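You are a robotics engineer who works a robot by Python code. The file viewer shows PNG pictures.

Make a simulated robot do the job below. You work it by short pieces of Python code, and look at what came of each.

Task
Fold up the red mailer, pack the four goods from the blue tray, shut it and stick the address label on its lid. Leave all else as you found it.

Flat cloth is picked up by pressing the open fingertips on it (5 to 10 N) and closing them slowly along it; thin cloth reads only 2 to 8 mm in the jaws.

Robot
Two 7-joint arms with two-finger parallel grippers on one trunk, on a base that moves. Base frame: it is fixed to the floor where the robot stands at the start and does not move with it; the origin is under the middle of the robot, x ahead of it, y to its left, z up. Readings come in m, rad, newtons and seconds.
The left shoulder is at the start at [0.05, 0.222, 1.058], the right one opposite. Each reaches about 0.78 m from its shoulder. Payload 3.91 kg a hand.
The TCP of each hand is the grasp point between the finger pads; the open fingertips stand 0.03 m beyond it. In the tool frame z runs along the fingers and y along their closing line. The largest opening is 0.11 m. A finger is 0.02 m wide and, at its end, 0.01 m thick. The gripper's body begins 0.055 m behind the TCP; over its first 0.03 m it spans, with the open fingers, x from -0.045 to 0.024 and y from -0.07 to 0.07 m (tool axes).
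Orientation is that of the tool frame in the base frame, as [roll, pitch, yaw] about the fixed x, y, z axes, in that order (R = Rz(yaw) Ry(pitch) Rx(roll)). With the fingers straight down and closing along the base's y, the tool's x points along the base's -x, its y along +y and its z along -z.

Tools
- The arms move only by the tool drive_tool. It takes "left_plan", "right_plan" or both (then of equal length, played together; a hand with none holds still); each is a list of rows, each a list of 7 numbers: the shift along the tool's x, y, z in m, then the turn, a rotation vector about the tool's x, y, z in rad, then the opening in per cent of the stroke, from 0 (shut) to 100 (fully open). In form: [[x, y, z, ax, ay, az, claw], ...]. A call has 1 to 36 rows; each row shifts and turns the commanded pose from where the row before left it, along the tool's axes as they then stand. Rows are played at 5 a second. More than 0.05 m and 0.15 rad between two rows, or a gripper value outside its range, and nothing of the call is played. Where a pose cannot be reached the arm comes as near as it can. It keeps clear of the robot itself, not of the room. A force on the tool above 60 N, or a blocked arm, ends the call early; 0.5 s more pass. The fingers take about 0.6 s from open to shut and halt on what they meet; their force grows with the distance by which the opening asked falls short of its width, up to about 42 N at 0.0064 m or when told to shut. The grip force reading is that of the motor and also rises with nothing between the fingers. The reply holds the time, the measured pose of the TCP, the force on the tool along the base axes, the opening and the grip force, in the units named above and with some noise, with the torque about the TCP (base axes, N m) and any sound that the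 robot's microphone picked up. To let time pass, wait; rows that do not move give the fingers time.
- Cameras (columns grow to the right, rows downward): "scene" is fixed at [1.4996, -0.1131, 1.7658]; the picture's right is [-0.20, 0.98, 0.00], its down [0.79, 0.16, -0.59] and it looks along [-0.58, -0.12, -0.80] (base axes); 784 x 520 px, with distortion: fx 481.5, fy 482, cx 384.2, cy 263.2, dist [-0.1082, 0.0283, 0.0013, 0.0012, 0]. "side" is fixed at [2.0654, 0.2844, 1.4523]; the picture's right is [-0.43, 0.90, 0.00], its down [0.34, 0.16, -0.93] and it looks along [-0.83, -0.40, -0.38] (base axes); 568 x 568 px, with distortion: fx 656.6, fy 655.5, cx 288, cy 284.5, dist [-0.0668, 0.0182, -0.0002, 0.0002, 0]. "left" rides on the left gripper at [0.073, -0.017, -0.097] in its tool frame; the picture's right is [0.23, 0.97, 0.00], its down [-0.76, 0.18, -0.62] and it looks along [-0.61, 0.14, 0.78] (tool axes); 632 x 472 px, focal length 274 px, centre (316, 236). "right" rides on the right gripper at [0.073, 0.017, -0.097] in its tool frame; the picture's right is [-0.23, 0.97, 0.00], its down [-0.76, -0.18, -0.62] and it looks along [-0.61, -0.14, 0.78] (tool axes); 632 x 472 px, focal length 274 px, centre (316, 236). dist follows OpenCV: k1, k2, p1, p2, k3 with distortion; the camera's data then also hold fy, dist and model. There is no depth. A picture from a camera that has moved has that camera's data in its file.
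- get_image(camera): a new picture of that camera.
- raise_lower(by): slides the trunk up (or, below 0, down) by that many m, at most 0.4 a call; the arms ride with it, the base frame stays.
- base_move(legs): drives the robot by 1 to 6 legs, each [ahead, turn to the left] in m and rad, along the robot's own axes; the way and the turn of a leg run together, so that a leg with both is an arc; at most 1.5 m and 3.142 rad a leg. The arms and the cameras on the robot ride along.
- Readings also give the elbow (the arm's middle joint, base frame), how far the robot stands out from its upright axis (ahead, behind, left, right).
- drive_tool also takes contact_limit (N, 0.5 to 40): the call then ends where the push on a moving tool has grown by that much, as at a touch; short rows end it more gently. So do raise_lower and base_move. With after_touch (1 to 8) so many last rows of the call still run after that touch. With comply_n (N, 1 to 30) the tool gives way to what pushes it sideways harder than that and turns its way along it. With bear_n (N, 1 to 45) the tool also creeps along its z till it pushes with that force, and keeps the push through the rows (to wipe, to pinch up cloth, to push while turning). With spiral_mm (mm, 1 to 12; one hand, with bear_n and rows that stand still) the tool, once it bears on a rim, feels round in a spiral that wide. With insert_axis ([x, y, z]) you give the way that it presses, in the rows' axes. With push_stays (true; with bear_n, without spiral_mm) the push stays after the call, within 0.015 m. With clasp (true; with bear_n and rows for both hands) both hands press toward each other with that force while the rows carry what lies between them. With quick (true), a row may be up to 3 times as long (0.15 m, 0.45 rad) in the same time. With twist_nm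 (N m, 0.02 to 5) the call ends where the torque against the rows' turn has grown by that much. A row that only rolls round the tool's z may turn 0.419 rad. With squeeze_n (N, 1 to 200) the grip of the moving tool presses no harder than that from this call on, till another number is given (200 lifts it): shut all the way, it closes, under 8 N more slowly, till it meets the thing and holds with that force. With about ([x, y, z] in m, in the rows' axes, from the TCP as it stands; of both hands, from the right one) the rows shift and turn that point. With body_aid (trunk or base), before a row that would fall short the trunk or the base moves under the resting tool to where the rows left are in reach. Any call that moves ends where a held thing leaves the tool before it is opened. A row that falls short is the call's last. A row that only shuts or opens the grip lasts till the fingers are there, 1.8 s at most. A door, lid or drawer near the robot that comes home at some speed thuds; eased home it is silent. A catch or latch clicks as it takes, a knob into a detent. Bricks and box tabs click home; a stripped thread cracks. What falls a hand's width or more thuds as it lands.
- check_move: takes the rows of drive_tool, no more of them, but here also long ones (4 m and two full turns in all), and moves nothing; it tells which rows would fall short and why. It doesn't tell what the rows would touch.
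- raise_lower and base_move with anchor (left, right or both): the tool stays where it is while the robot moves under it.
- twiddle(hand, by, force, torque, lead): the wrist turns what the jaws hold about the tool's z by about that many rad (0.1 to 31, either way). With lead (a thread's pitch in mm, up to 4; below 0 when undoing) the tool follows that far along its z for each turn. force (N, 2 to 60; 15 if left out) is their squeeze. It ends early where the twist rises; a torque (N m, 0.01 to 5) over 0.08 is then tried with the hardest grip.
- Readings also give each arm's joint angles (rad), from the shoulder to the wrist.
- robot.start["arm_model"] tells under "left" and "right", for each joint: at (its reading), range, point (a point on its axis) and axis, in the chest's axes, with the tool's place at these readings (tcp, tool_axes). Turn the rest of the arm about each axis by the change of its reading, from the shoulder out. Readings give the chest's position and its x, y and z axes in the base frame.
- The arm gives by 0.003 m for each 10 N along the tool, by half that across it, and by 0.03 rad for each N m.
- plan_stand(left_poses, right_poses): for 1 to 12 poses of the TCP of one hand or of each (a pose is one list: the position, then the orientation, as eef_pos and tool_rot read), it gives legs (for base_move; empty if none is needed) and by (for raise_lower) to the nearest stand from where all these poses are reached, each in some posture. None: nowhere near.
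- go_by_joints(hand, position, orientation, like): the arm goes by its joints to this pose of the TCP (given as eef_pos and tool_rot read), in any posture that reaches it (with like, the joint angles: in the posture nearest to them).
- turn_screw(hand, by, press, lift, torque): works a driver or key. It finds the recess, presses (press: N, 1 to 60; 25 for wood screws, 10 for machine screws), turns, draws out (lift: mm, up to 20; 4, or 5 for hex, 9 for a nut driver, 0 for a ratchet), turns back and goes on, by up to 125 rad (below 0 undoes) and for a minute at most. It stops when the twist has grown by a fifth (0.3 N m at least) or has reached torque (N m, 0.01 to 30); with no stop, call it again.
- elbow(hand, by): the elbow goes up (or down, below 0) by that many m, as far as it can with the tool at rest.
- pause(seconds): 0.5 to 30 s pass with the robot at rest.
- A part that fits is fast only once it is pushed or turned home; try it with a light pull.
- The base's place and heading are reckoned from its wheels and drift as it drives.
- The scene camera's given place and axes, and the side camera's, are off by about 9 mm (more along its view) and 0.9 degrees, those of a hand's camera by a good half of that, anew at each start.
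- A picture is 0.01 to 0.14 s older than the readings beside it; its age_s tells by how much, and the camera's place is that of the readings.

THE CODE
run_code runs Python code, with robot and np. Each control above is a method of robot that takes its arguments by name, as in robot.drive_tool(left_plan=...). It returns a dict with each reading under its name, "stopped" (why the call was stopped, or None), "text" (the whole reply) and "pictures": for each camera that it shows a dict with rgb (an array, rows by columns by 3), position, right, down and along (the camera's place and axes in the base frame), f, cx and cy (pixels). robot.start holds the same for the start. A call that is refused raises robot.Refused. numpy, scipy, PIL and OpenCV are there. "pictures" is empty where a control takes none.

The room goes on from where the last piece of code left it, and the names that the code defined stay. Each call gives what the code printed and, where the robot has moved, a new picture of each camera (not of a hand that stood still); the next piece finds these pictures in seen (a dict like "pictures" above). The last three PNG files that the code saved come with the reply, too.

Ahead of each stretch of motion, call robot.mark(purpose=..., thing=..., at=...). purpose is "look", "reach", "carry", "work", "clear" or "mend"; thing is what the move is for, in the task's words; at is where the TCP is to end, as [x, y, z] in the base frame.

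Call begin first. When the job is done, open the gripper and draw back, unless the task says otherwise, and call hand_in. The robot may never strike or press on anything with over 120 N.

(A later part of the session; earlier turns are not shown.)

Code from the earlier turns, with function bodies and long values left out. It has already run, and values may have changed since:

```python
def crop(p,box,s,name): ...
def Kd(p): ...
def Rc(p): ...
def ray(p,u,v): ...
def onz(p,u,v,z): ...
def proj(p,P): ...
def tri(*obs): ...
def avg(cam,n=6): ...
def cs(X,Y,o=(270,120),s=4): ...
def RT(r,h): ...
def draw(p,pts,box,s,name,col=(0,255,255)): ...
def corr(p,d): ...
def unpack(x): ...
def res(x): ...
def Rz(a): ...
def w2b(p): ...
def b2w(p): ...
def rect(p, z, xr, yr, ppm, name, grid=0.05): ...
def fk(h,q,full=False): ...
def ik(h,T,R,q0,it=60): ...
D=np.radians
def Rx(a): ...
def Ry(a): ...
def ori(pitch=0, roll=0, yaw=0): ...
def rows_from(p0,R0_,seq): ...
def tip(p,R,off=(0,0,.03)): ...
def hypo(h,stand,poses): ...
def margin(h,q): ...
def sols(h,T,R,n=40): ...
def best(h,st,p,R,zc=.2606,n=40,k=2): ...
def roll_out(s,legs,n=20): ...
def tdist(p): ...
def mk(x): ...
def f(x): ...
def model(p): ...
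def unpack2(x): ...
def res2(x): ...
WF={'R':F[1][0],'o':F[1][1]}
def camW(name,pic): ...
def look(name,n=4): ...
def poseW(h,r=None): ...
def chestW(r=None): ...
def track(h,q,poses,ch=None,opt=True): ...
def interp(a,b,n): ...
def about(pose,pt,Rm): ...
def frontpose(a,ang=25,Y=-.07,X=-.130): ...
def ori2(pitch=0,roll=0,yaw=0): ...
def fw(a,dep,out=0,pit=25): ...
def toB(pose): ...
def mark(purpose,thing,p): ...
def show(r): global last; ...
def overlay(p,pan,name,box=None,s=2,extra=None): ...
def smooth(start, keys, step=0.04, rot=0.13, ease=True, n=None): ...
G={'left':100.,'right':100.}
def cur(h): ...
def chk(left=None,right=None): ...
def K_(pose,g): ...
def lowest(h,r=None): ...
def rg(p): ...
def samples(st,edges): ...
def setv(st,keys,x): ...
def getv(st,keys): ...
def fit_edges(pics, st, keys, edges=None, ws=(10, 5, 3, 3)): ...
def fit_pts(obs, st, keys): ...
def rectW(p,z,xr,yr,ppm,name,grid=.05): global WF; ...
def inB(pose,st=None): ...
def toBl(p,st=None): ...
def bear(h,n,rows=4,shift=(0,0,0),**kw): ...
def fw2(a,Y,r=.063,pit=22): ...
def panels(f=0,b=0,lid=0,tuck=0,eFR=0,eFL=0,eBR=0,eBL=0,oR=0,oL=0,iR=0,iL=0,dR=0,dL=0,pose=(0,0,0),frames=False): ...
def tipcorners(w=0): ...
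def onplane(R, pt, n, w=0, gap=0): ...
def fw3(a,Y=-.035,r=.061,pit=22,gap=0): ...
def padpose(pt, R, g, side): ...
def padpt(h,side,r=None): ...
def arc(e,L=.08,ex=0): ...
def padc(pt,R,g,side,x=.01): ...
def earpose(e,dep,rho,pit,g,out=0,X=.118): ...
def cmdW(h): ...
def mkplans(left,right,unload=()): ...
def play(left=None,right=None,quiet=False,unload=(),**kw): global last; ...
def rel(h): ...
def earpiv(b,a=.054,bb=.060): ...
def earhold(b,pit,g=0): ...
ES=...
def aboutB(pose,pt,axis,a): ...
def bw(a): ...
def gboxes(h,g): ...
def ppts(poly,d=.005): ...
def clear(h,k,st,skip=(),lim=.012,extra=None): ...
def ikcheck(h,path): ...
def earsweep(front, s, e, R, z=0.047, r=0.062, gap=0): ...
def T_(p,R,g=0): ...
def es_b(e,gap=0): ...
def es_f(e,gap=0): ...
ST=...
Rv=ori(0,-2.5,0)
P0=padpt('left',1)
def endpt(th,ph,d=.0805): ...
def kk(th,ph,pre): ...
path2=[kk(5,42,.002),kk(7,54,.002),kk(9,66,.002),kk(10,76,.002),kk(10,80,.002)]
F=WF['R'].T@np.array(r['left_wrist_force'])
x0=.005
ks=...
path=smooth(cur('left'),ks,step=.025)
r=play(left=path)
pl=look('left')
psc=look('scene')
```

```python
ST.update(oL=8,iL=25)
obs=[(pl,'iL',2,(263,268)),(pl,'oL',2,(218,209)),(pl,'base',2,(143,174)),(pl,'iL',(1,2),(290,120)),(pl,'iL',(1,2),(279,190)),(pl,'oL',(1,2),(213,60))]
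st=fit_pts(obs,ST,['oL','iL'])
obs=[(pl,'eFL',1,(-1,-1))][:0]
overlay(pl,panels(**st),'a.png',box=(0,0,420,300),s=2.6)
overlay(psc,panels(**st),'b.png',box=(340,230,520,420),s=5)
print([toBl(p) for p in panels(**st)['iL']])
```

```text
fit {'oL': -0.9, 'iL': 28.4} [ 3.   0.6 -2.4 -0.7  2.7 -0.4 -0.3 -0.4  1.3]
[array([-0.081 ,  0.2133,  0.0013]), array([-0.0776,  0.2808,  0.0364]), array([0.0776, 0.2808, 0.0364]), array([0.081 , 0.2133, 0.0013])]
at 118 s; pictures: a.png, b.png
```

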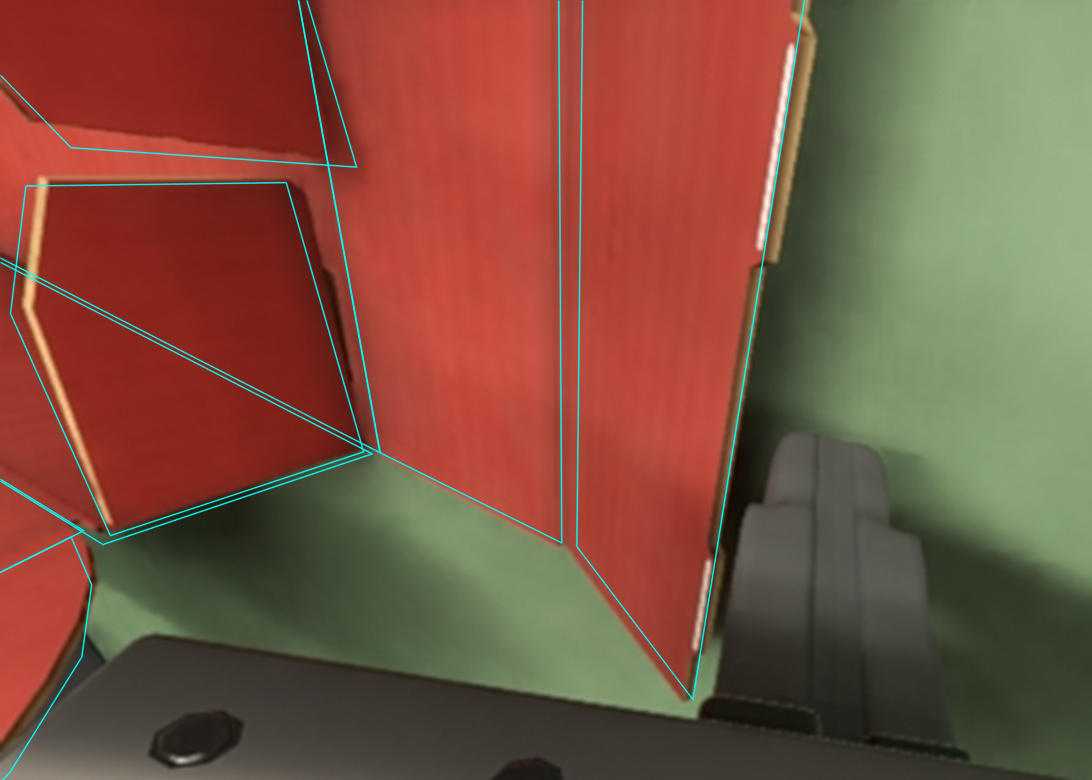

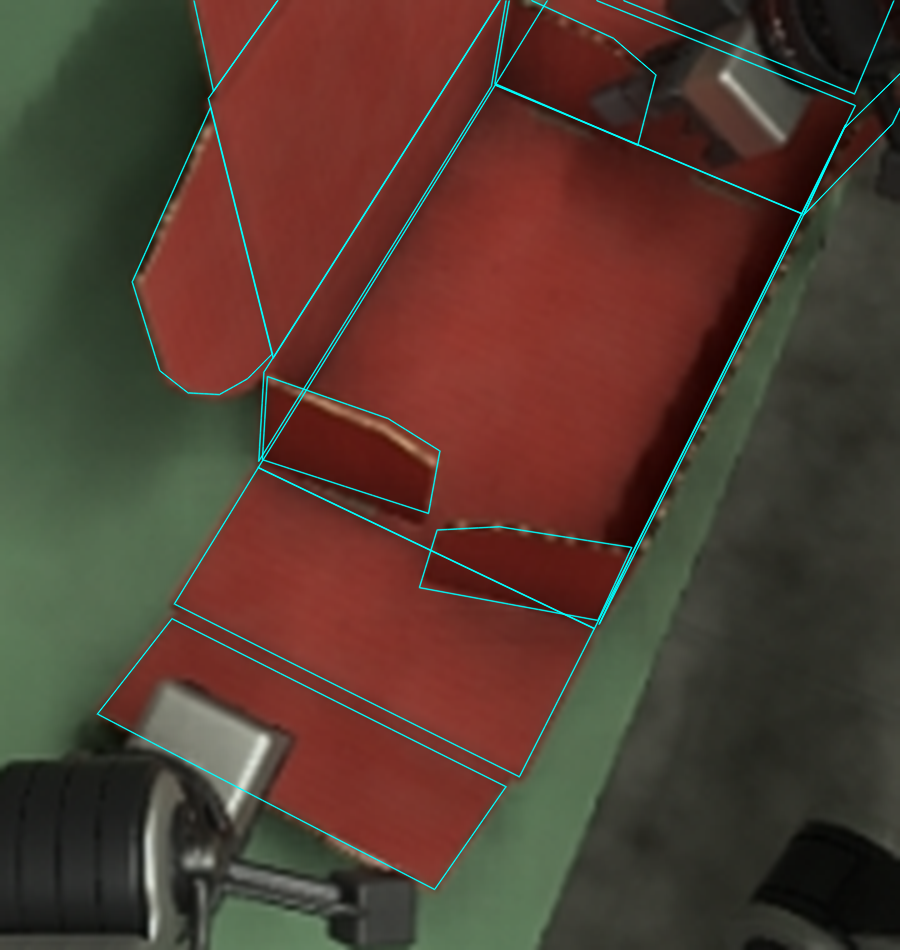

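```python
ST.update(oL=0,iL=28,eFL=75,eBL=96,f=84)
def u2(a): return np.array([np.cos(D(a)),np.sin(D(a))])
def hinge2(th,ph):
    # inner crease of the strip, in (|Y|,z)
    return np.array([.128,.0011])+.079*u2(th)+.006*u2((th+ph)/2)
def rollkey(s,th,ph,roll,x=.005,d0=.0595,g=0,pitch=0):
    # s=+1 left wall, -1 right wall; roll<0: fingers point inward
    e=90+roll; be=ph-e; a=u2(e); nb=u2(e+90)
    if be<=0: t=hinge2(th,ph)+.0775*u2(ph)-.022*a-.015*nb
    else:
        Cc=hinge2(th,ph)+(d0-.005*D(be))*u2(ph)+.0061*u2(ph-90); t=Cc-.005*a-.005*nb
    t=t-nb*g*.0011/2
    return T_((x,s*t[0],t[1]),ori(pitch,s*roll,0),g)
kA=rollkey(1,0,28,-38); print(toBl(kA[0]+kA[1][:,2]*.03))
ks=[T_((.005,.293,.014),ori(0,-34,0),0),kA,rollkey(1,8,52,-37),rollkey(1,25,85,-30),rollkey(1,50,115,-22)]
for k in ks: print(toBl(k[0]+k[1][:,2]*.03))
path=smooth(cur('left'),ks,step=.018); print(len(path))
ikcheck('left',path+[rollkey(1,75,142,-12),rollkey(1,89,162,-4)])
print([clear('left',k,ST,skip=('iL','oL'),lim=.004) for k in ks])
```

```text
[0.005  0.2795 0.0124]
[0.005 0.293 0.014]
[0.005  0.2795 0.0124]
[0.005  0.2579 0.0496]
[0.005  0.2159 0.0891]
[0.005  0.1644 0.1138]
13
left ik err 0.0001 min margins [1.18 0.61 0.98 0.32 1.41 0.48 0.79] at [14 14 14  5  9 14  1]
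[[], [], [], [], []]
at 118 s; pictures: none, as the robot has not moved
```

```python
def rollkey(s,th,ph,roll,x=.005,d0=.0565,g=0,pitch=0):
    # s=+1 left wall, -1 right wall; roll<0: fingers point inward
    e=90+roll; be=ph-e; a=u2(e); nb=u2(e+90)
    if be<=0: t=hinge2(th,ph)+.0775*u2(ph)-.026*a-.016*nb
    else:
        Cc=hinge2(th,ph)+(d0-.005*D(be))*u2(ph)+.0061*u2(ph-90); t=Cc-.005*a-.005*nb
    t=t-nb*g*.0011/2
    return T_((x,s*t[0],t[1]),ori(pitch,s*roll,0),g)
ks=[T_((.005,.291,.012),ori(0,-34,0),0),rollkey(1,0,28,-38),rollkey(1,8,52,-37),rollkey(1,25,85,-30),rollkey(1,50,115,-22)]
path=smooth(cur('left'),ks,step=.018)
mark('work','left side wall of the mailer',path[-1][0])
r=play(left=path); rel('left')
pl=look('left'); ST.update(oL=50,iL=65)
overlay(pl,panels(**ST),'a.png',s=1.8)
```

```text
t 120.9 stopped: None
left tcp [-0.0013  0.1869  0.138 ] tip [-0.0018  0.1758  0.1102] F [-1.3  1.   0.1] T [0.04 0.03 0.03] open 0.0 grip 32.5 q [ 1.56  0.7  -1.33  2.03 -1.45  1.4  -1.62]
right tcp [-0.0167 -0.1131  0.055 ] tip [ 0.0016 -0.1143  0.0313] F [-0.2 -3.6 18. ] T [-0.18 -0.05 -0.13] open 0.0019 grip 42.3 q [ 0.92  1.17 -1.03  2.3   0.83 -1.27  0.94]
  >> left joints allow a turn about the tool's z of: [1.396, -4.712]
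  >> stops so far: 1, the hardest at 79 N
left tip in blank [0.0047 0.1672 0.1102] yaw,pitch,roll [ -0.   -0.1 -21.7]
at 121 s; pictures: scene, left, side, a.png
```

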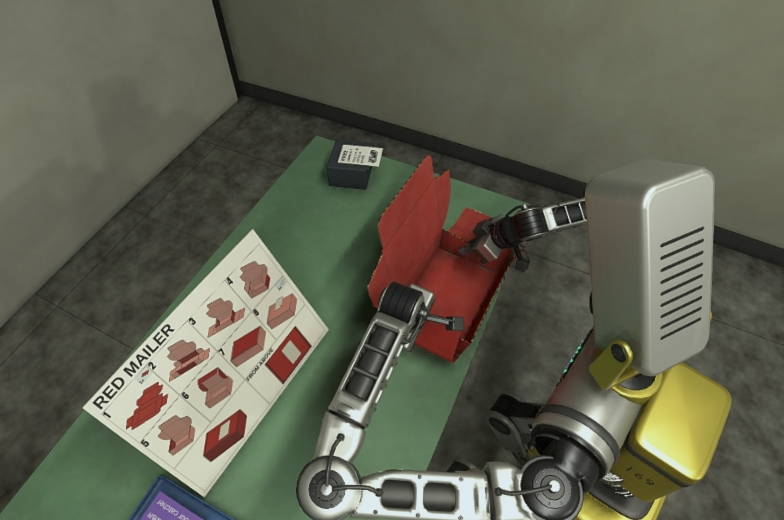

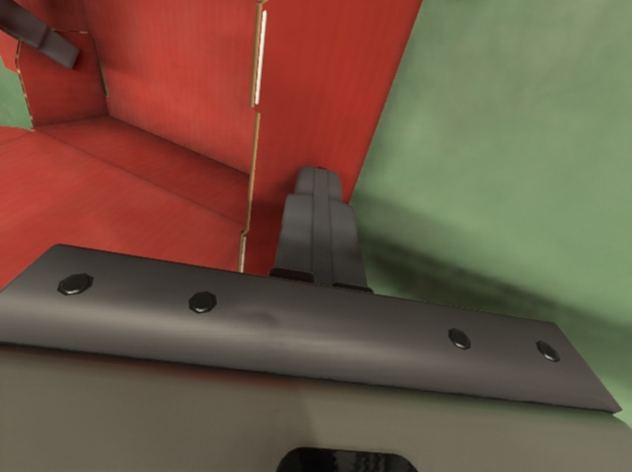

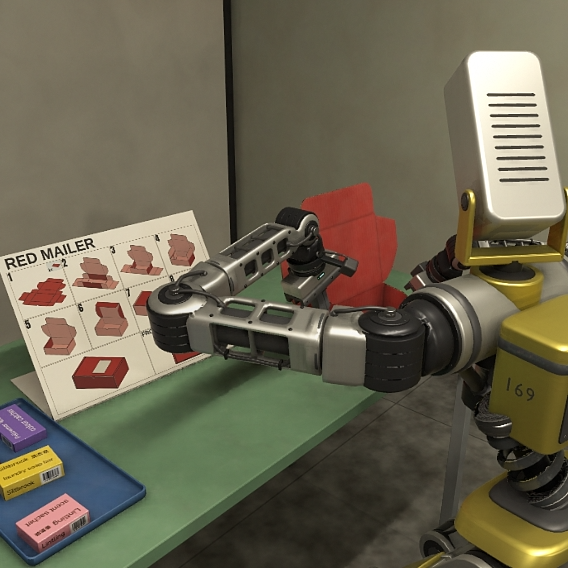

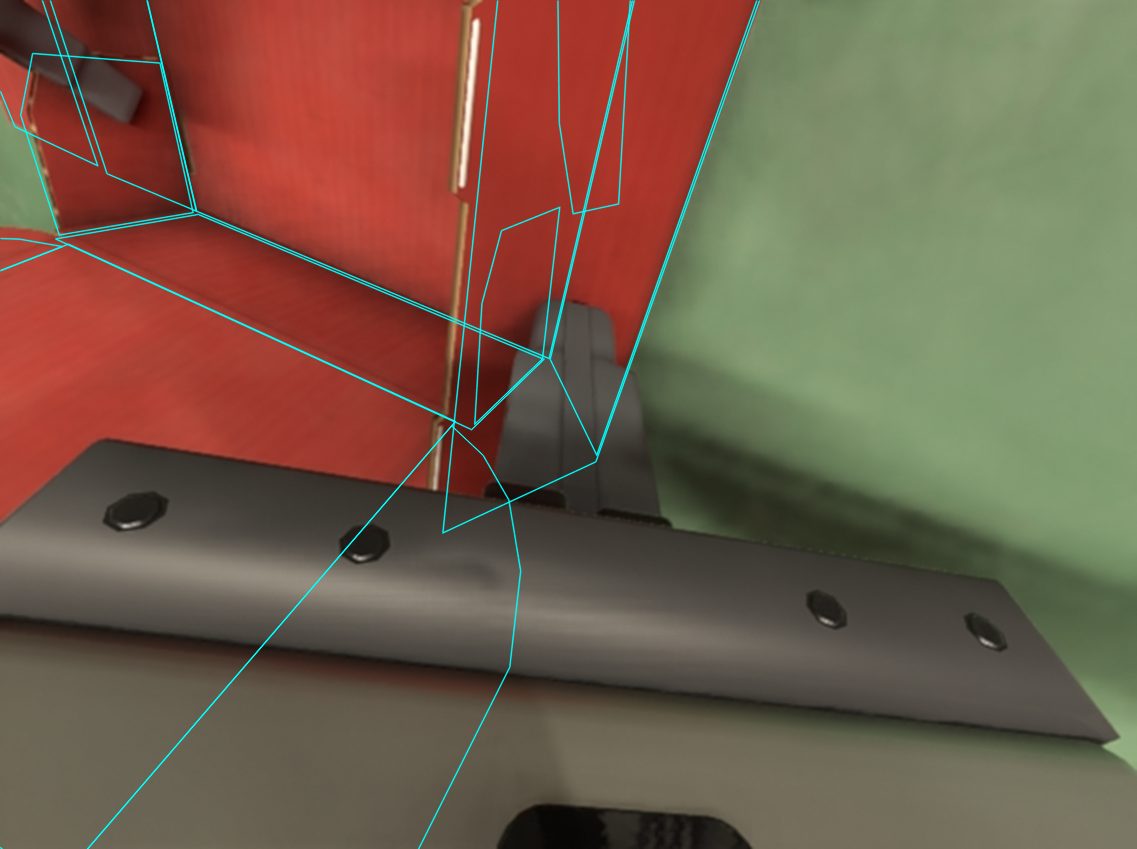

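```python
ks=[rollkey(1,73,142,-12),rollkey(1,87,163,-4)]
pathL=smooth(cur('left'),ks,step=.018)
pR=aboutB(poseW('right'),(.084,0,.0011),(0,1,0),2.0)
print(toBl(pR[0])-toBl(poseW('right')[0]), cmdW('right')[0]-poseW('right')[0])
c=cmdW('right')
pathR=smooth((c[0],c[1],0),[K_(pR,0)],n=len(pathL))
mark('work','left side wall of the mailer',pathL[-1][0])
r=play(left=pathL,right=pathR,unload=('right',)); rel('left'); rel('right')
pl=look('left'); psc=look('scene'); ST.update(oL=87,iL=76,eFL=88,b=90)
overlay(pl,panels(**ST),'a.png',s=1.8); overlay(psc,panels(**ST),'b.png',box=(360,180,540,380),s=5)
```

```text
[ 0.0019 -0.      0.0028] [ 0.0013  0.0005 -0.0044]
t 122.7 stopped: None
left tcp [-0.0047  0.0972  0.1309] tip [-0.0048  0.0952  0.101 ] F [-1.5  3.3  2.6] T [ 0.05  0.04 -0.03] open 0.0 grip 32.3 q [ 1.68  0.22 -1.46  1.65 -1.46  1.62 -1.52]
right tcp [-0.016  -0.1134  0.0576] tip [ 0.0015 -0.1146  0.0333] F [ 3.1 -1.7  5.8] T [-0.15 -0.52 -0.07] open 0.0019 grip 42.0 q [ 0.95  1.15 -1.02  2.28  0.88 -1.31  0.92]
  >> left joints allow a turn about the tool's z of: [1.396, -5.236]
  >> right joints allow a turn about the tool's z of: [3.142, -4.014]
  >> stops so far: 1, the hardest at 79 N
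left tip in blank [0.0051 0.0865 0.101 ] yaw,pitch,roll [ 0.4 -0.2 -3.9]
right tip in blank [ 0.0205 -0.1228  0.0333] yaw,pitch,roll [-1.7 35.7  0.1]
at 123 s; pictures: scene, left, side, a.png, b.png
```

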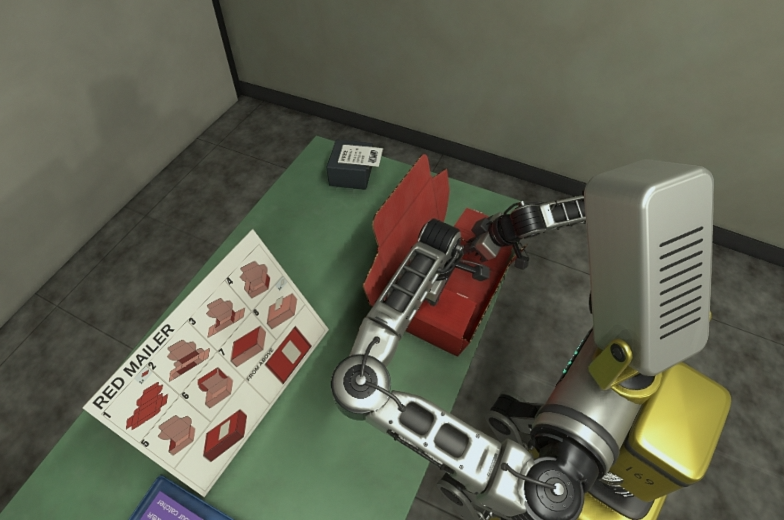

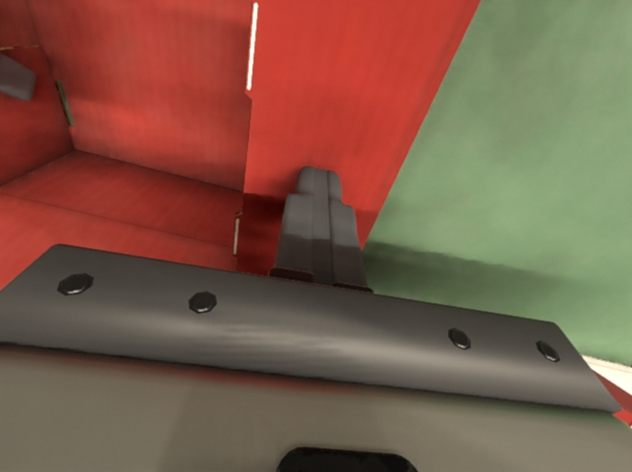

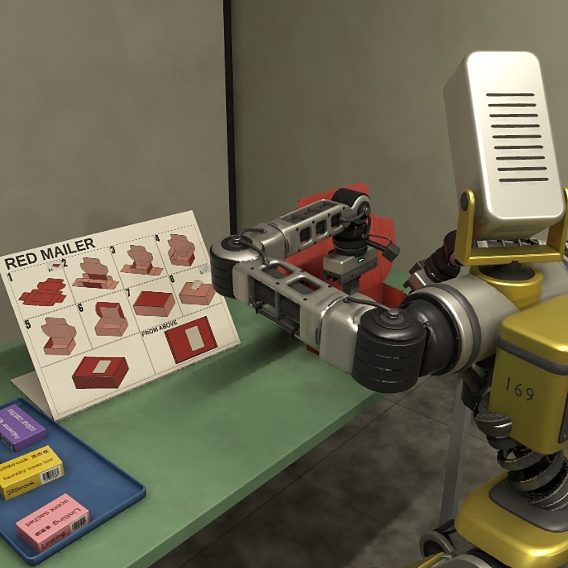

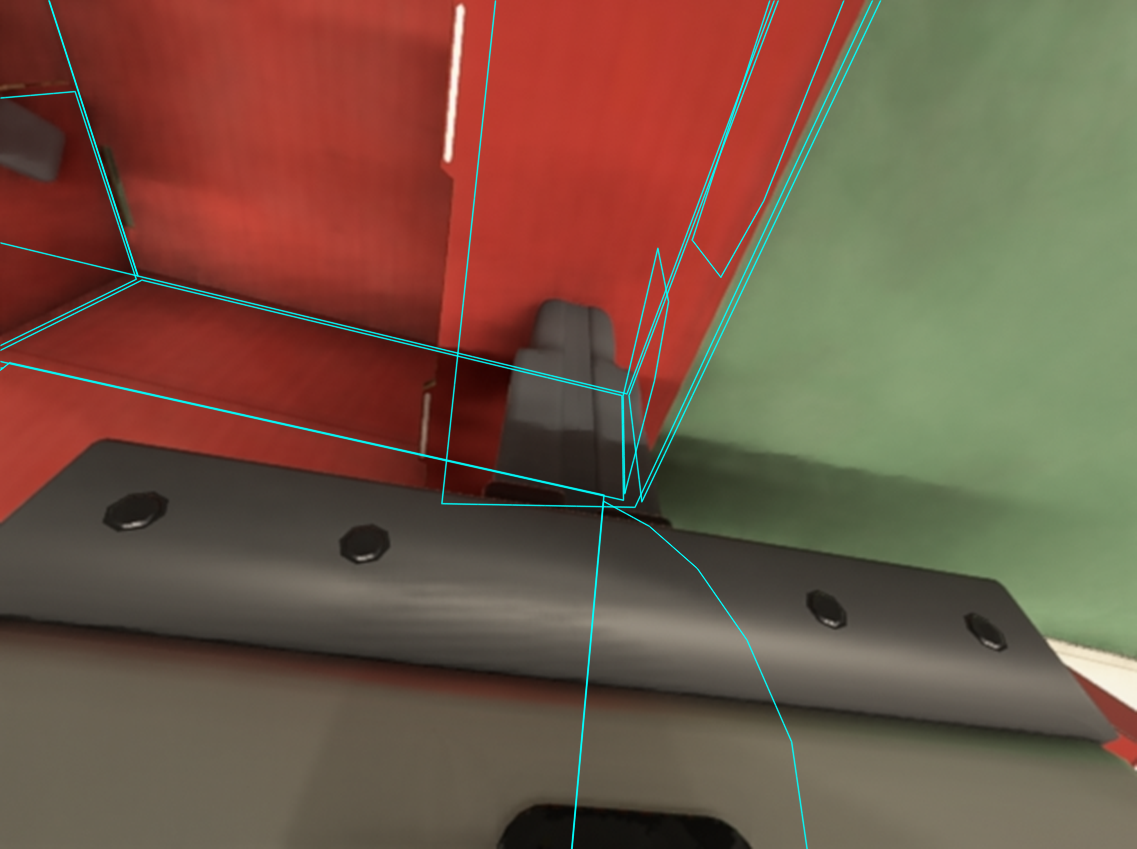

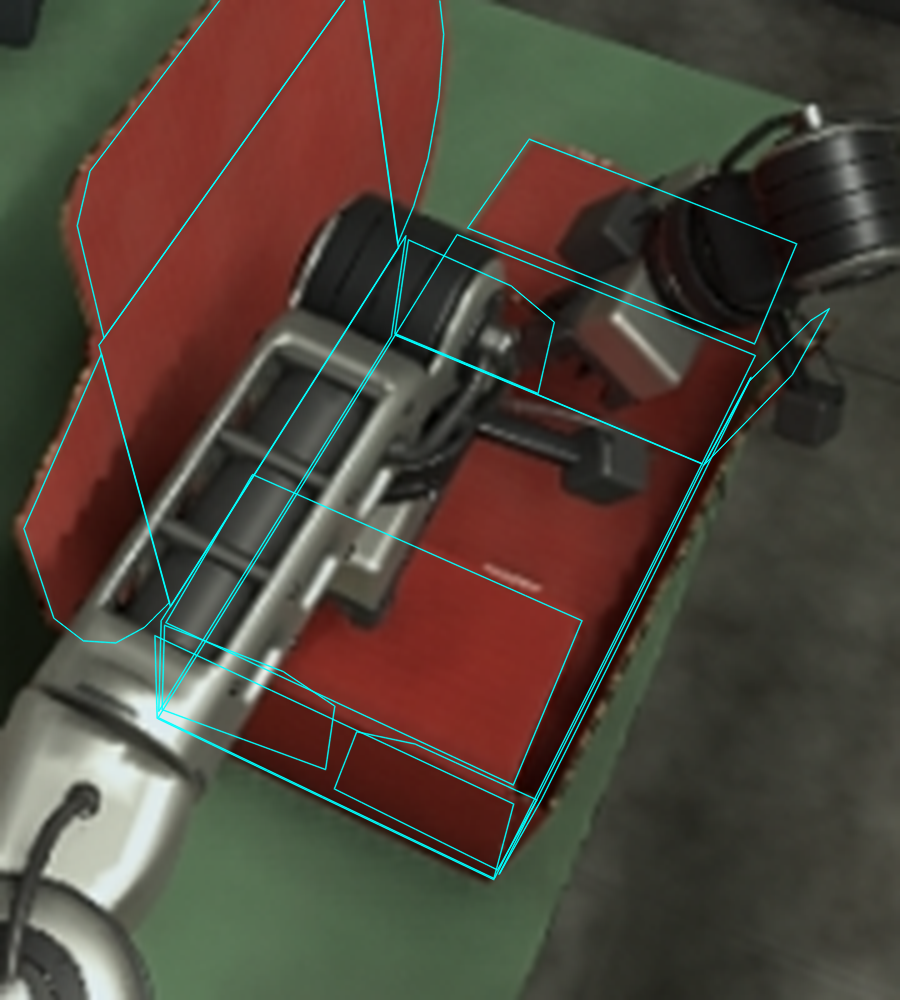

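```python
psc=look('scene',8); psd=look('side',8); pr=look('right')
crop(psc,(400,260,520,370),9,'a.png'); crop(psd,(280,230,440,380),6,'b.png')
overlay(pr,panels(**ST),'c.png',s=1.6)
for f in (76,80,84,88): print(f,proj(psc,panels(**{**ST,'f':f})['front']).round(1).tolist())
```

```text
76 [[500.0, 273.0], [513.8, 257.3], [472.5, 342.0], [459.3, 354.4]]
80 [[500.0, 272.9], [511.8, 256.1], [470.2, 340.7], [459.3, 354.3]]
84 [[500.0, 272.9], [509.7, 255.0], [467.8, 339.3], [459.4, 354.3]]
88 [[500.0, 272.9], [507.6, 254.0], [465.4, 338.1], [459.4, 354.3]]
at 123 s; pictures: a.png, b.png, c.png
```

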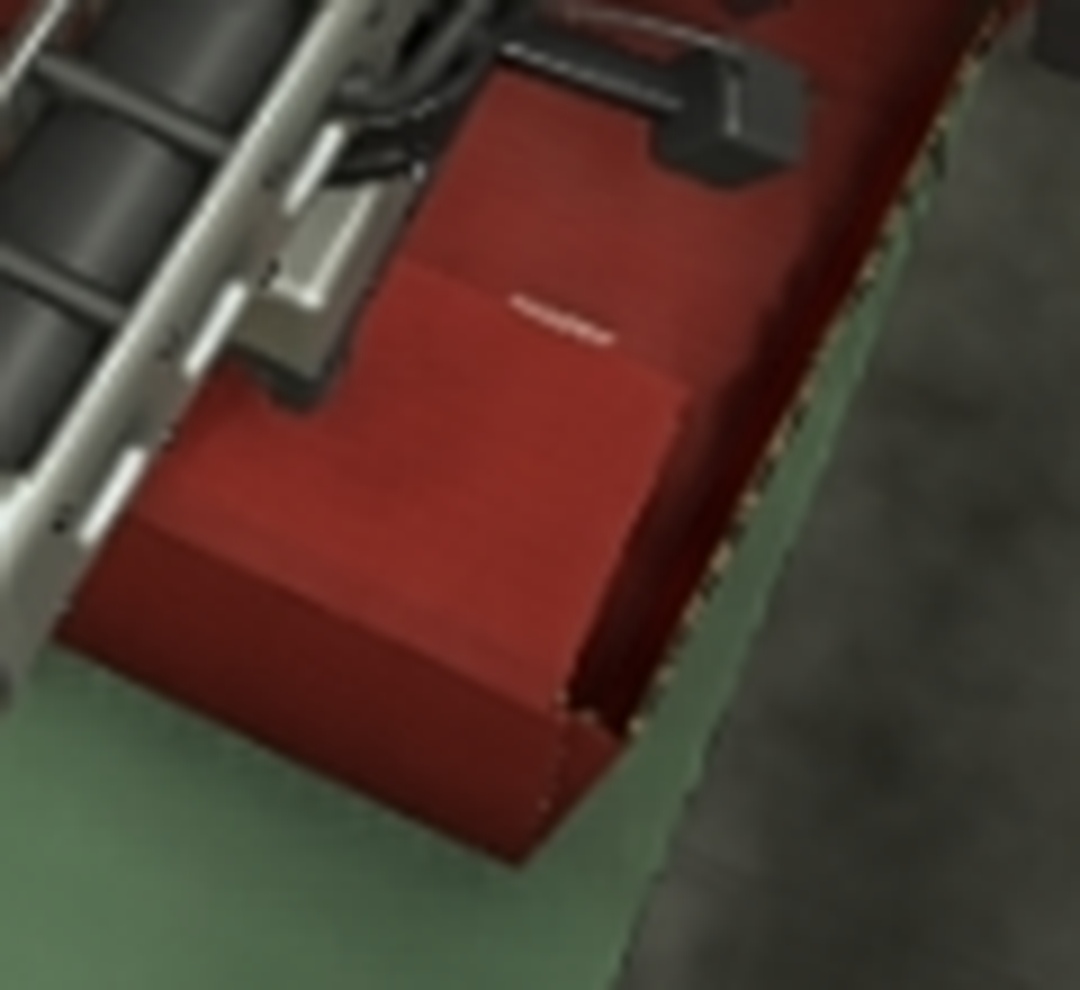

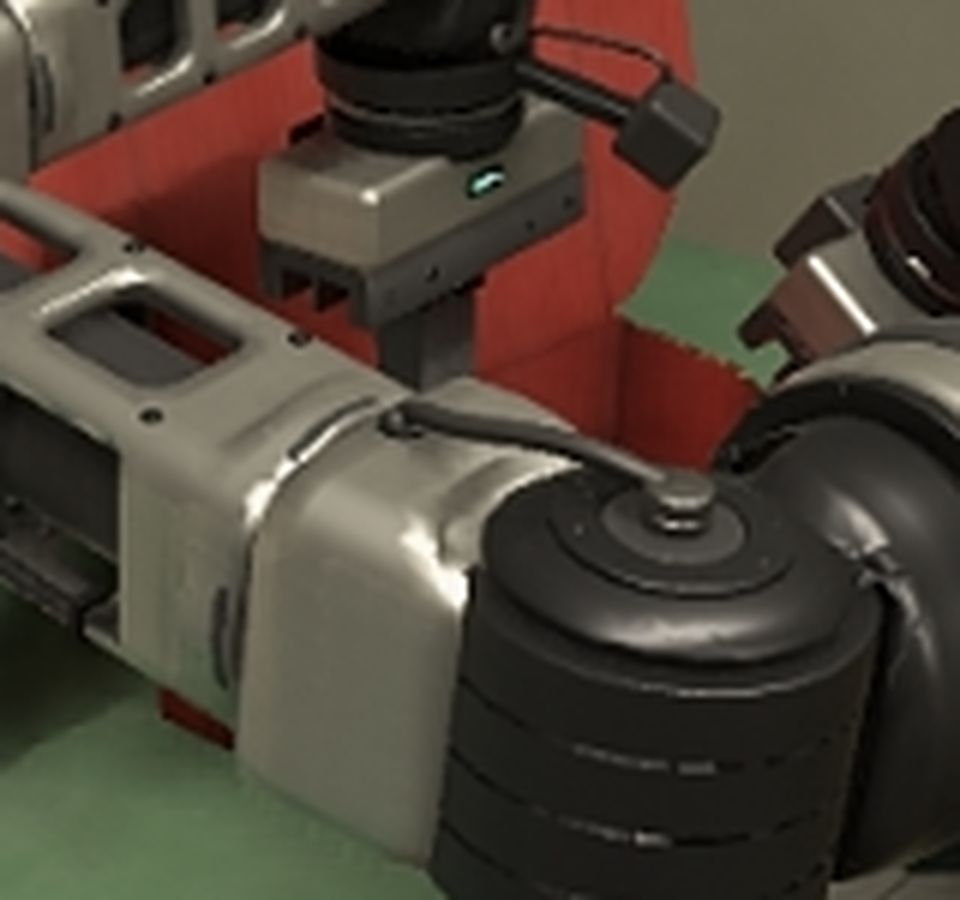

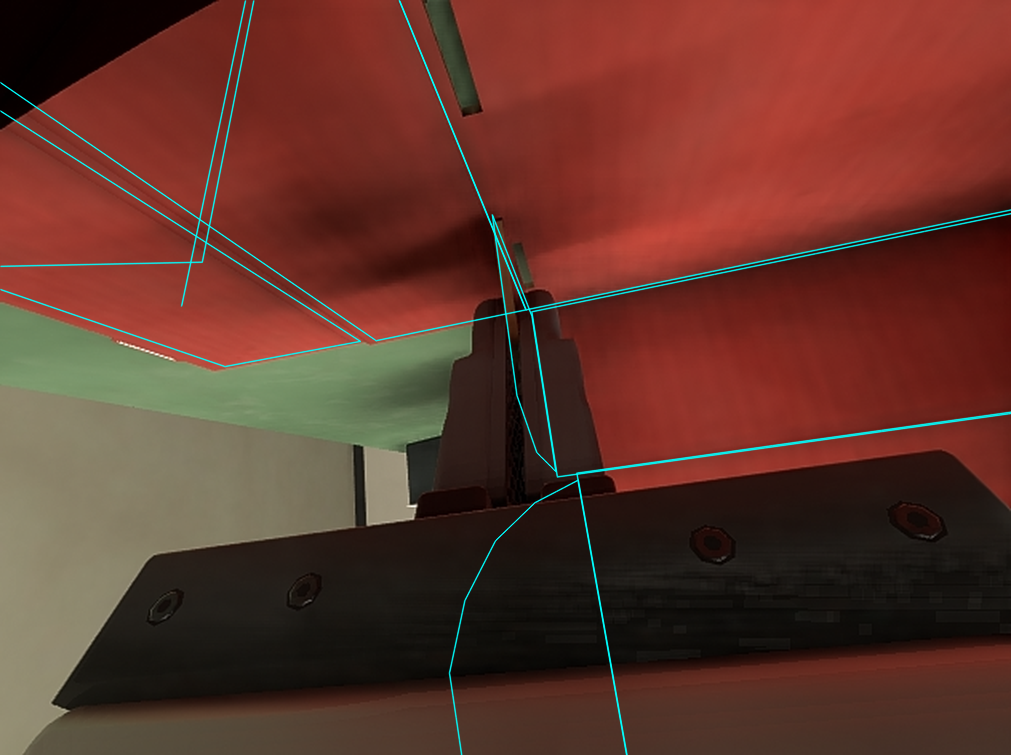

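```python
def S(x,y,o=(400,260),s=9): return ((x+.5)/s+o[0]-.5,(y+.5)/s+o[1]-.5)
def L18(x,y): return ((x+.5)/1.8-.5,(y+.5)/1.8-.5)
obs=[(psc,'front',2,S(630,735)),(psc,'front',(1,2),S(800,420)),(psc,'front',(1,2),S(960,90)),(psc,'oL',0,S(520,862)),(psc,'oL',(0,3),S(55,632)),(psc,'oL',1,S(553,715)),(psc,'iL',1,S(690,392)),(psc,'iL',(1,2),S(400,258)),
     (pl,'base',3,L18(138,275)),(pl,'base',(2,3),L18(430,345)),(pl,'iL',(1,2),L18(452,180)),(pl,'iL',(1,2),L18(438,370)),(pl,'oL',(1,2),L18(860,0)),(pl,'oL',(1,2),L18(655,440)),
     (pr,'oR',2,((370+.5)/1.6-.5,345/1.6)),(pr,'iR',2,(215/1.6,370/1.6))]
st=fit_pts(obs,ST,['x','y','yaw','f','oL','iL'])
overlay(pl,panels(**st),'a.png',s=1.8); overlay(psc,panels(**st),'b.png',box=(400,260,520,370),s=9)
print(toBl(poseW('left')[0]+poseW('left')[1][:,2]*.03,st))
```

```text
fit {'x': -13.0, 'y': 7.9, 'yaw': -3.1, 'f': 78.3, 'oL': 89.7, 'iL': 78.4} [ 0.7 -0.4 -0.5  0.2  0.  -0.4 -0.2  1.  -0.7 -0.3 -0.2  0.1 -2.8 -0.9
  1.4  0.3 -1.2  0.4  0.4  0.4 -3.3  1.5 -3. ]
[0.0034 0.0876 0.101 ]
at 123 s; pictures: a.png, b.png
```

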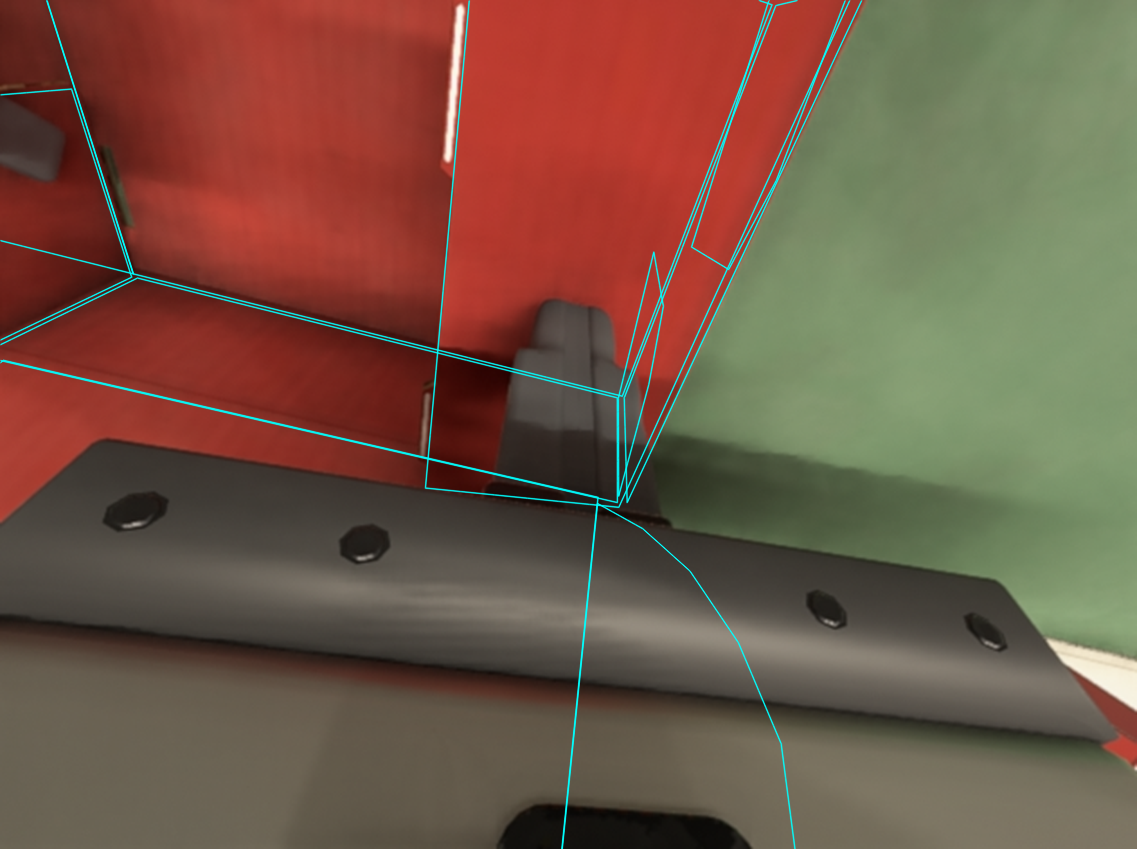

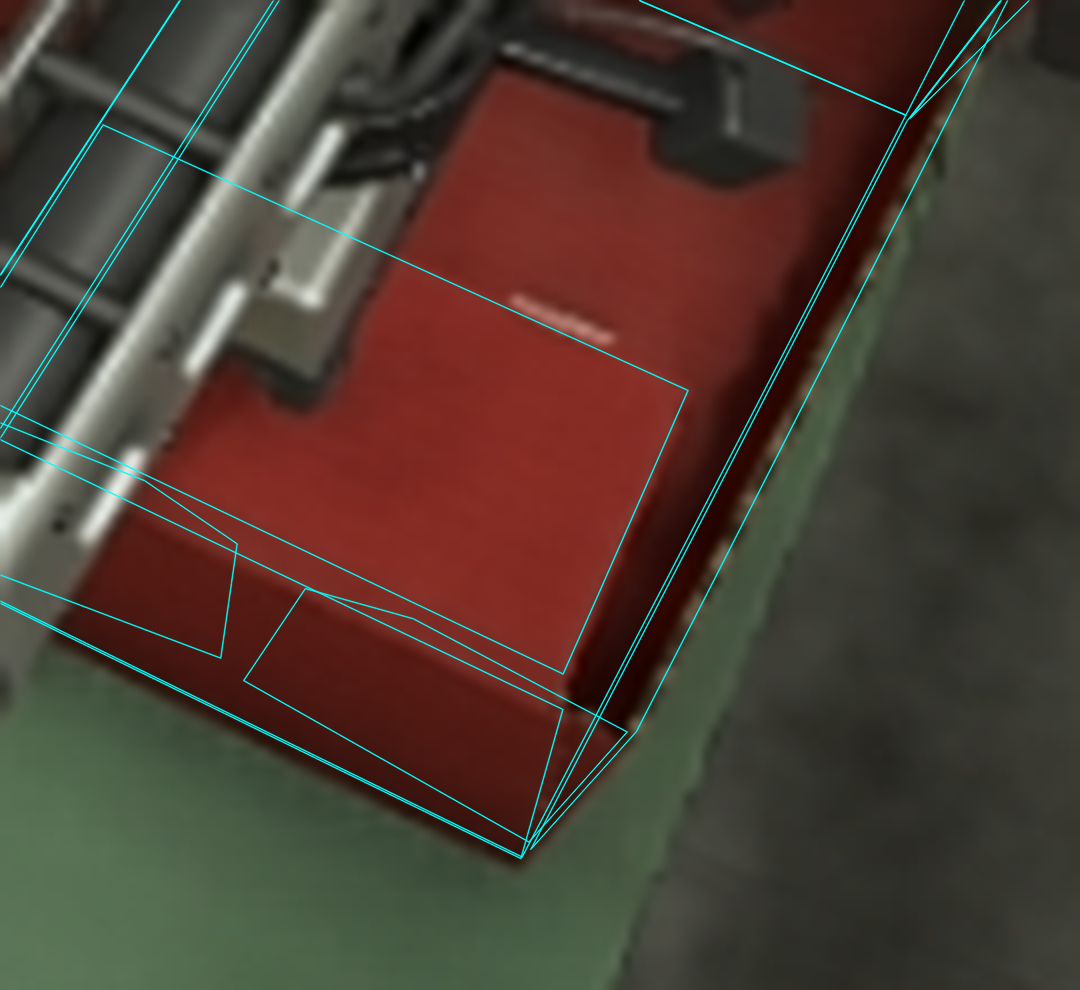

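```python
ST=st
def sqkey(s,Py,Pz,Yo,x=.0035,roll=0,pitch=0):
    w=max(Yo-Py,0); g=w/.0011
    return T_((x,s*(Py+w/2),Pz),ori(pitch,s*roll,0),g)
def arcP(ph,d,th=90): return hinge2(th,ph)+d*u2(ph)+.0011*u2(ph-90)
def lagg(path,g0):
    gs=[g0]+[k[2] for k in path]; 
    return [(k[0],k[1],float(.25*gs[i+1]+.75*gs[i])) for i,k in enumerate(path)]+[path[-1]]
pts=[(.087,.1005,.095,-3.5),(.086,.099,.111,-2.5),(.085,.097,.128,-1.5),(.084,.093,.138,-.5)]
path=[sqkey(1,a,b,c,roll=r_) for a,b,c,r_ in pts]
for ph,Yo in((180,.139),(190,.137),(201,.135),(211,.1335),(217,.133)):
    P=arcP(ph,.040); path.append(sqkey(1,P[0],P[1],Yo)); print(P,path[-1][2])
path=lagg(path,0)
ikcheck('left',path)
mark('work','left side wall of the mailer',path[-1][0])
r=play(left=path); rel('left'); print(padpt('left',-1),padpt('left',1))
pl=look('left'); psc=look('scene'); ST.update(iL=127)
overlay(pl,panels(**ST),'a.png',s=1.8); crop(psc,(400,260,520,370),9,'b.png')
```

```text
[0.0838 0.0854] 50.22058244283571
[0.0838 0.0781] 48.34508161330528
[0.0853 0.0702] 45.16561721465455
[0.0879 0.0634] 41.432152805568144
[0.09   0.0596] 39.07002099724648
left ik err 0.0001 min margins [1.11 0.63 0.8  0.82 1.47 0.44 1.43] at [4 0 9 8 0 0 4]
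t 125.5 stopped: None
left tcp [-0.0029  0.1192  0.09  ] tip [-0.003   0.1189  0.06  ] F [0.1 0.  3.9] T [-0.04  0.02  0.03] open 0.0437 grip 3.2 q [ 1.62  0.26 -1.53  1.7  -1.51  1.61 -1.54]
right tcp [-0.0163 -0.1135  0.0576] tip [ 0.0012 -0.1146  0.0332] F [ 3.1 -1.2  7.3] T [-0.17 -0.47 -0.06] open 0.0019 grip 42.2 q [ 0.95  1.15 -1.02  2.28  0.88 -1.31  0.92]
  >> left joints allow a turn about the tool's z of: [1.396, -4.538]
  >> stops so far: 1, the hardest at 79 N
left tip in blank [0.004  0.1114 0.06  ] yaw,pitch,roll [-0.3 -0.1 -0.5]
[0.0039 0.0896 0.0602] [0.0041 0.1333 0.0599]
at 126 s; pictures: scene, left, side, a.png, b.png
```

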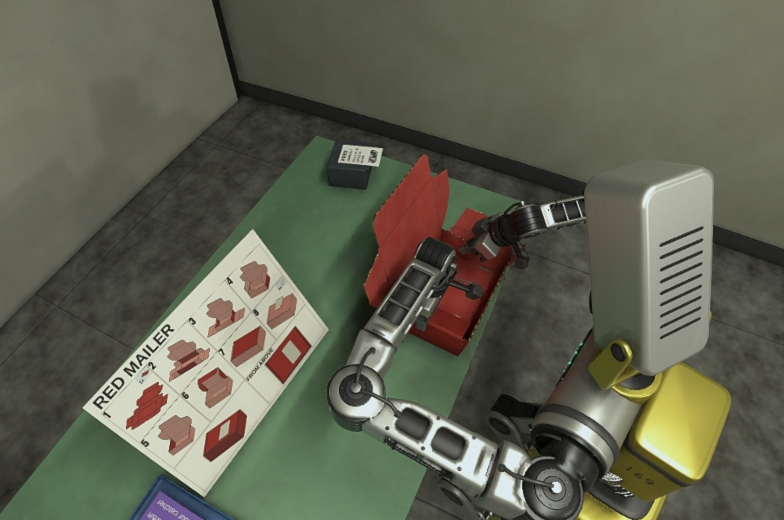

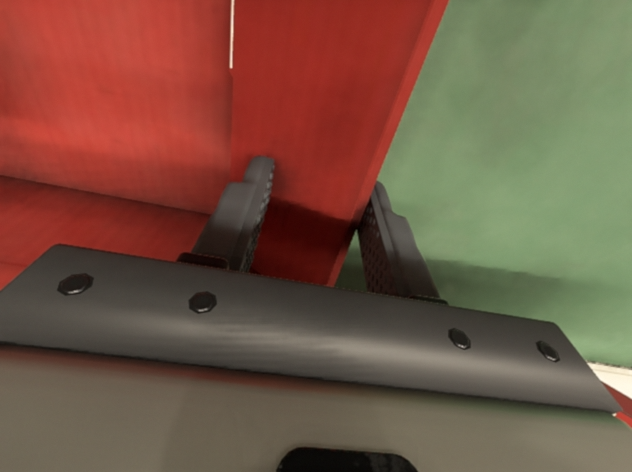

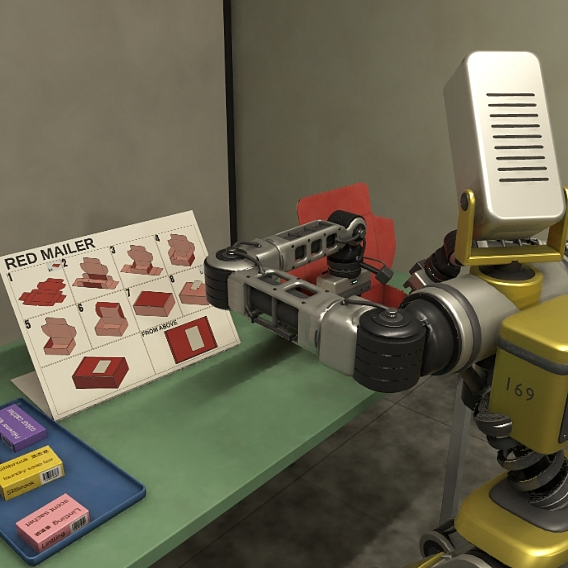

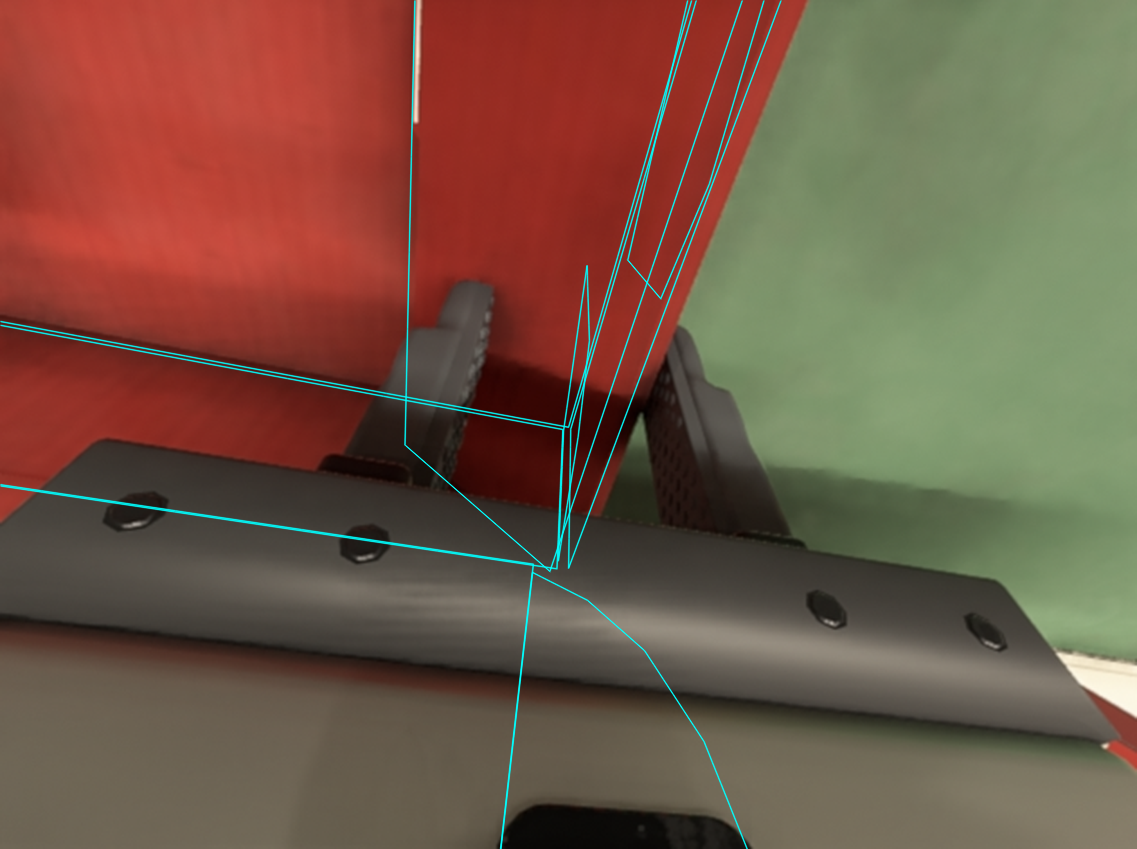

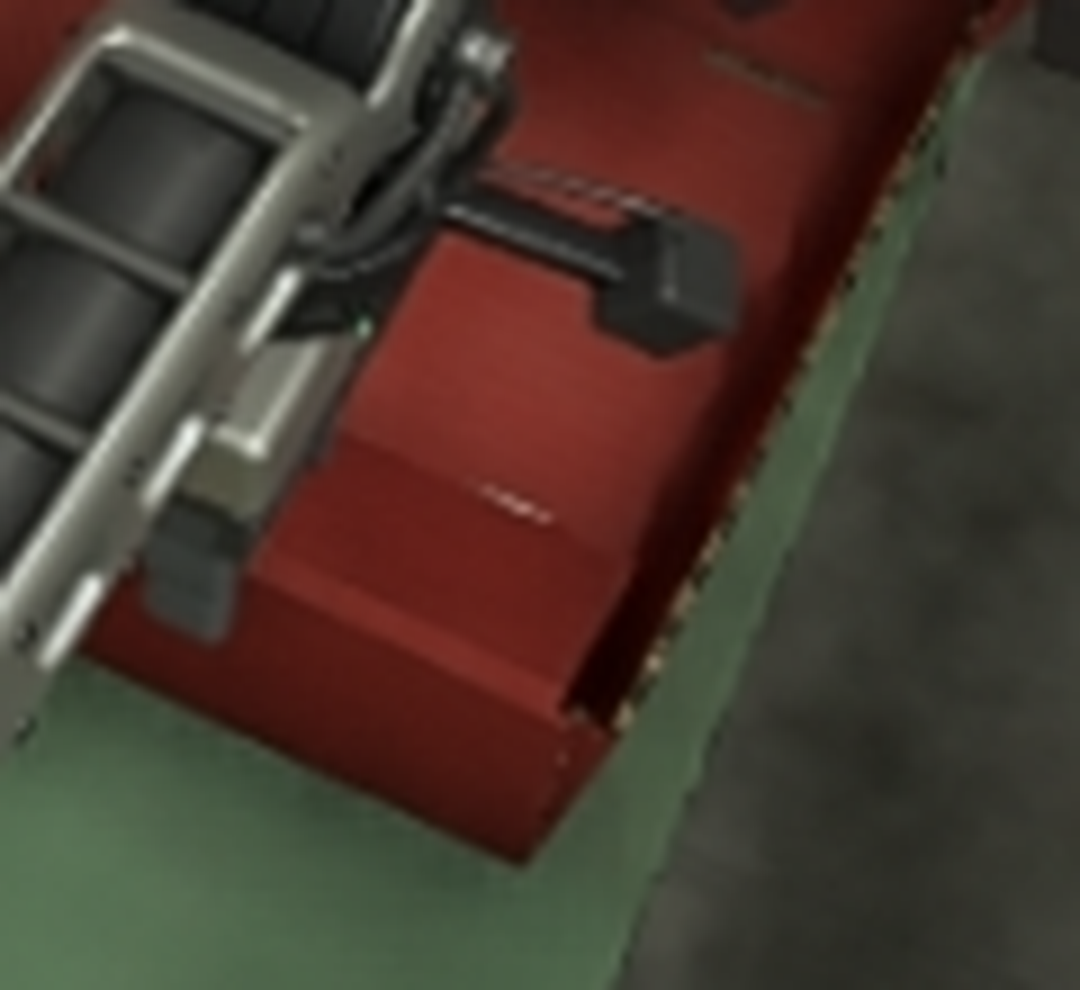

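```python
path=[]
for ph,Yo,dz in((225,.1325,0),(235,.132,0),(245,.1315,.0005),(254,.131,.002),(262,.1305,.003),(268,.130,.003)):
    P=arcP(ph,.040); path.append(sqkey(1,P[0],P[1]+dz,Yo)); print(P,path[-1][2])
k=path[-1]; path+= [(k[0],k[1],4.),(k[0],k[1],0.)]
path=lagg(path,G['left'])
mark('work','left side wall of the mailer',path[-1][0])
r=play(left=path,squeeze_n=16); rel('left'); print(padpt('left',-1),padpt('left',1))
pl=look('left'); psc=look('scene'); ST.update(iL=180)
overlay(pl,panels(**ST),'a.png',s=1.8); crop(psc,(400,260,520,370),9,'b.png')
```

```text
[0.0934 0.0549] 35.550332638031676
[0.0984 0.0498] 30.514933097499185
[0.1042 0.0456] 24.781313707352627
[0.11   0.0428] 19.113173191510484
[0.1154 0.0411] 13.765093832342995
[0.1195 0.0403] 9.540359953417617
t 127.5 stopped: None
left tcp [-0.0036  0.1277  0.0774] tip [-0.0033  0.1273  0.0474] F [ 1.4 -7.4  7.7] T [-0.31 -0.05  0.  ] open 0.0291 grip 12.3 q [ 1.6   0.3  -1.55  1.75 -1.55  1.58 -1.53]
right tcp [-0.0177 -0.1117  0.058 ] tip [-0.0003 -0.1126  0.0336] F [0.6 1.2 7.5] T [-0.18 -0.47  0.04] open 0.0019 grip 41.7 q [ 0.95  1.15 -1.02  2.28  0.89 -1.31  0.92]
  >> left joints allow a turn about the tool's z of: [1.396, -4.538]
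  >> stops so far: 1, the hardest at 79 N
left tip in blank [0.0032 0.1198 0.0474] yaw,pitch,roll [-0.3  0.5 -0.8]
[0.0031 0.1052 0.0476] [0.0033 0.1343 0.0473]
at 128 s; pictures: scene, left, side, a.png, b.png
```

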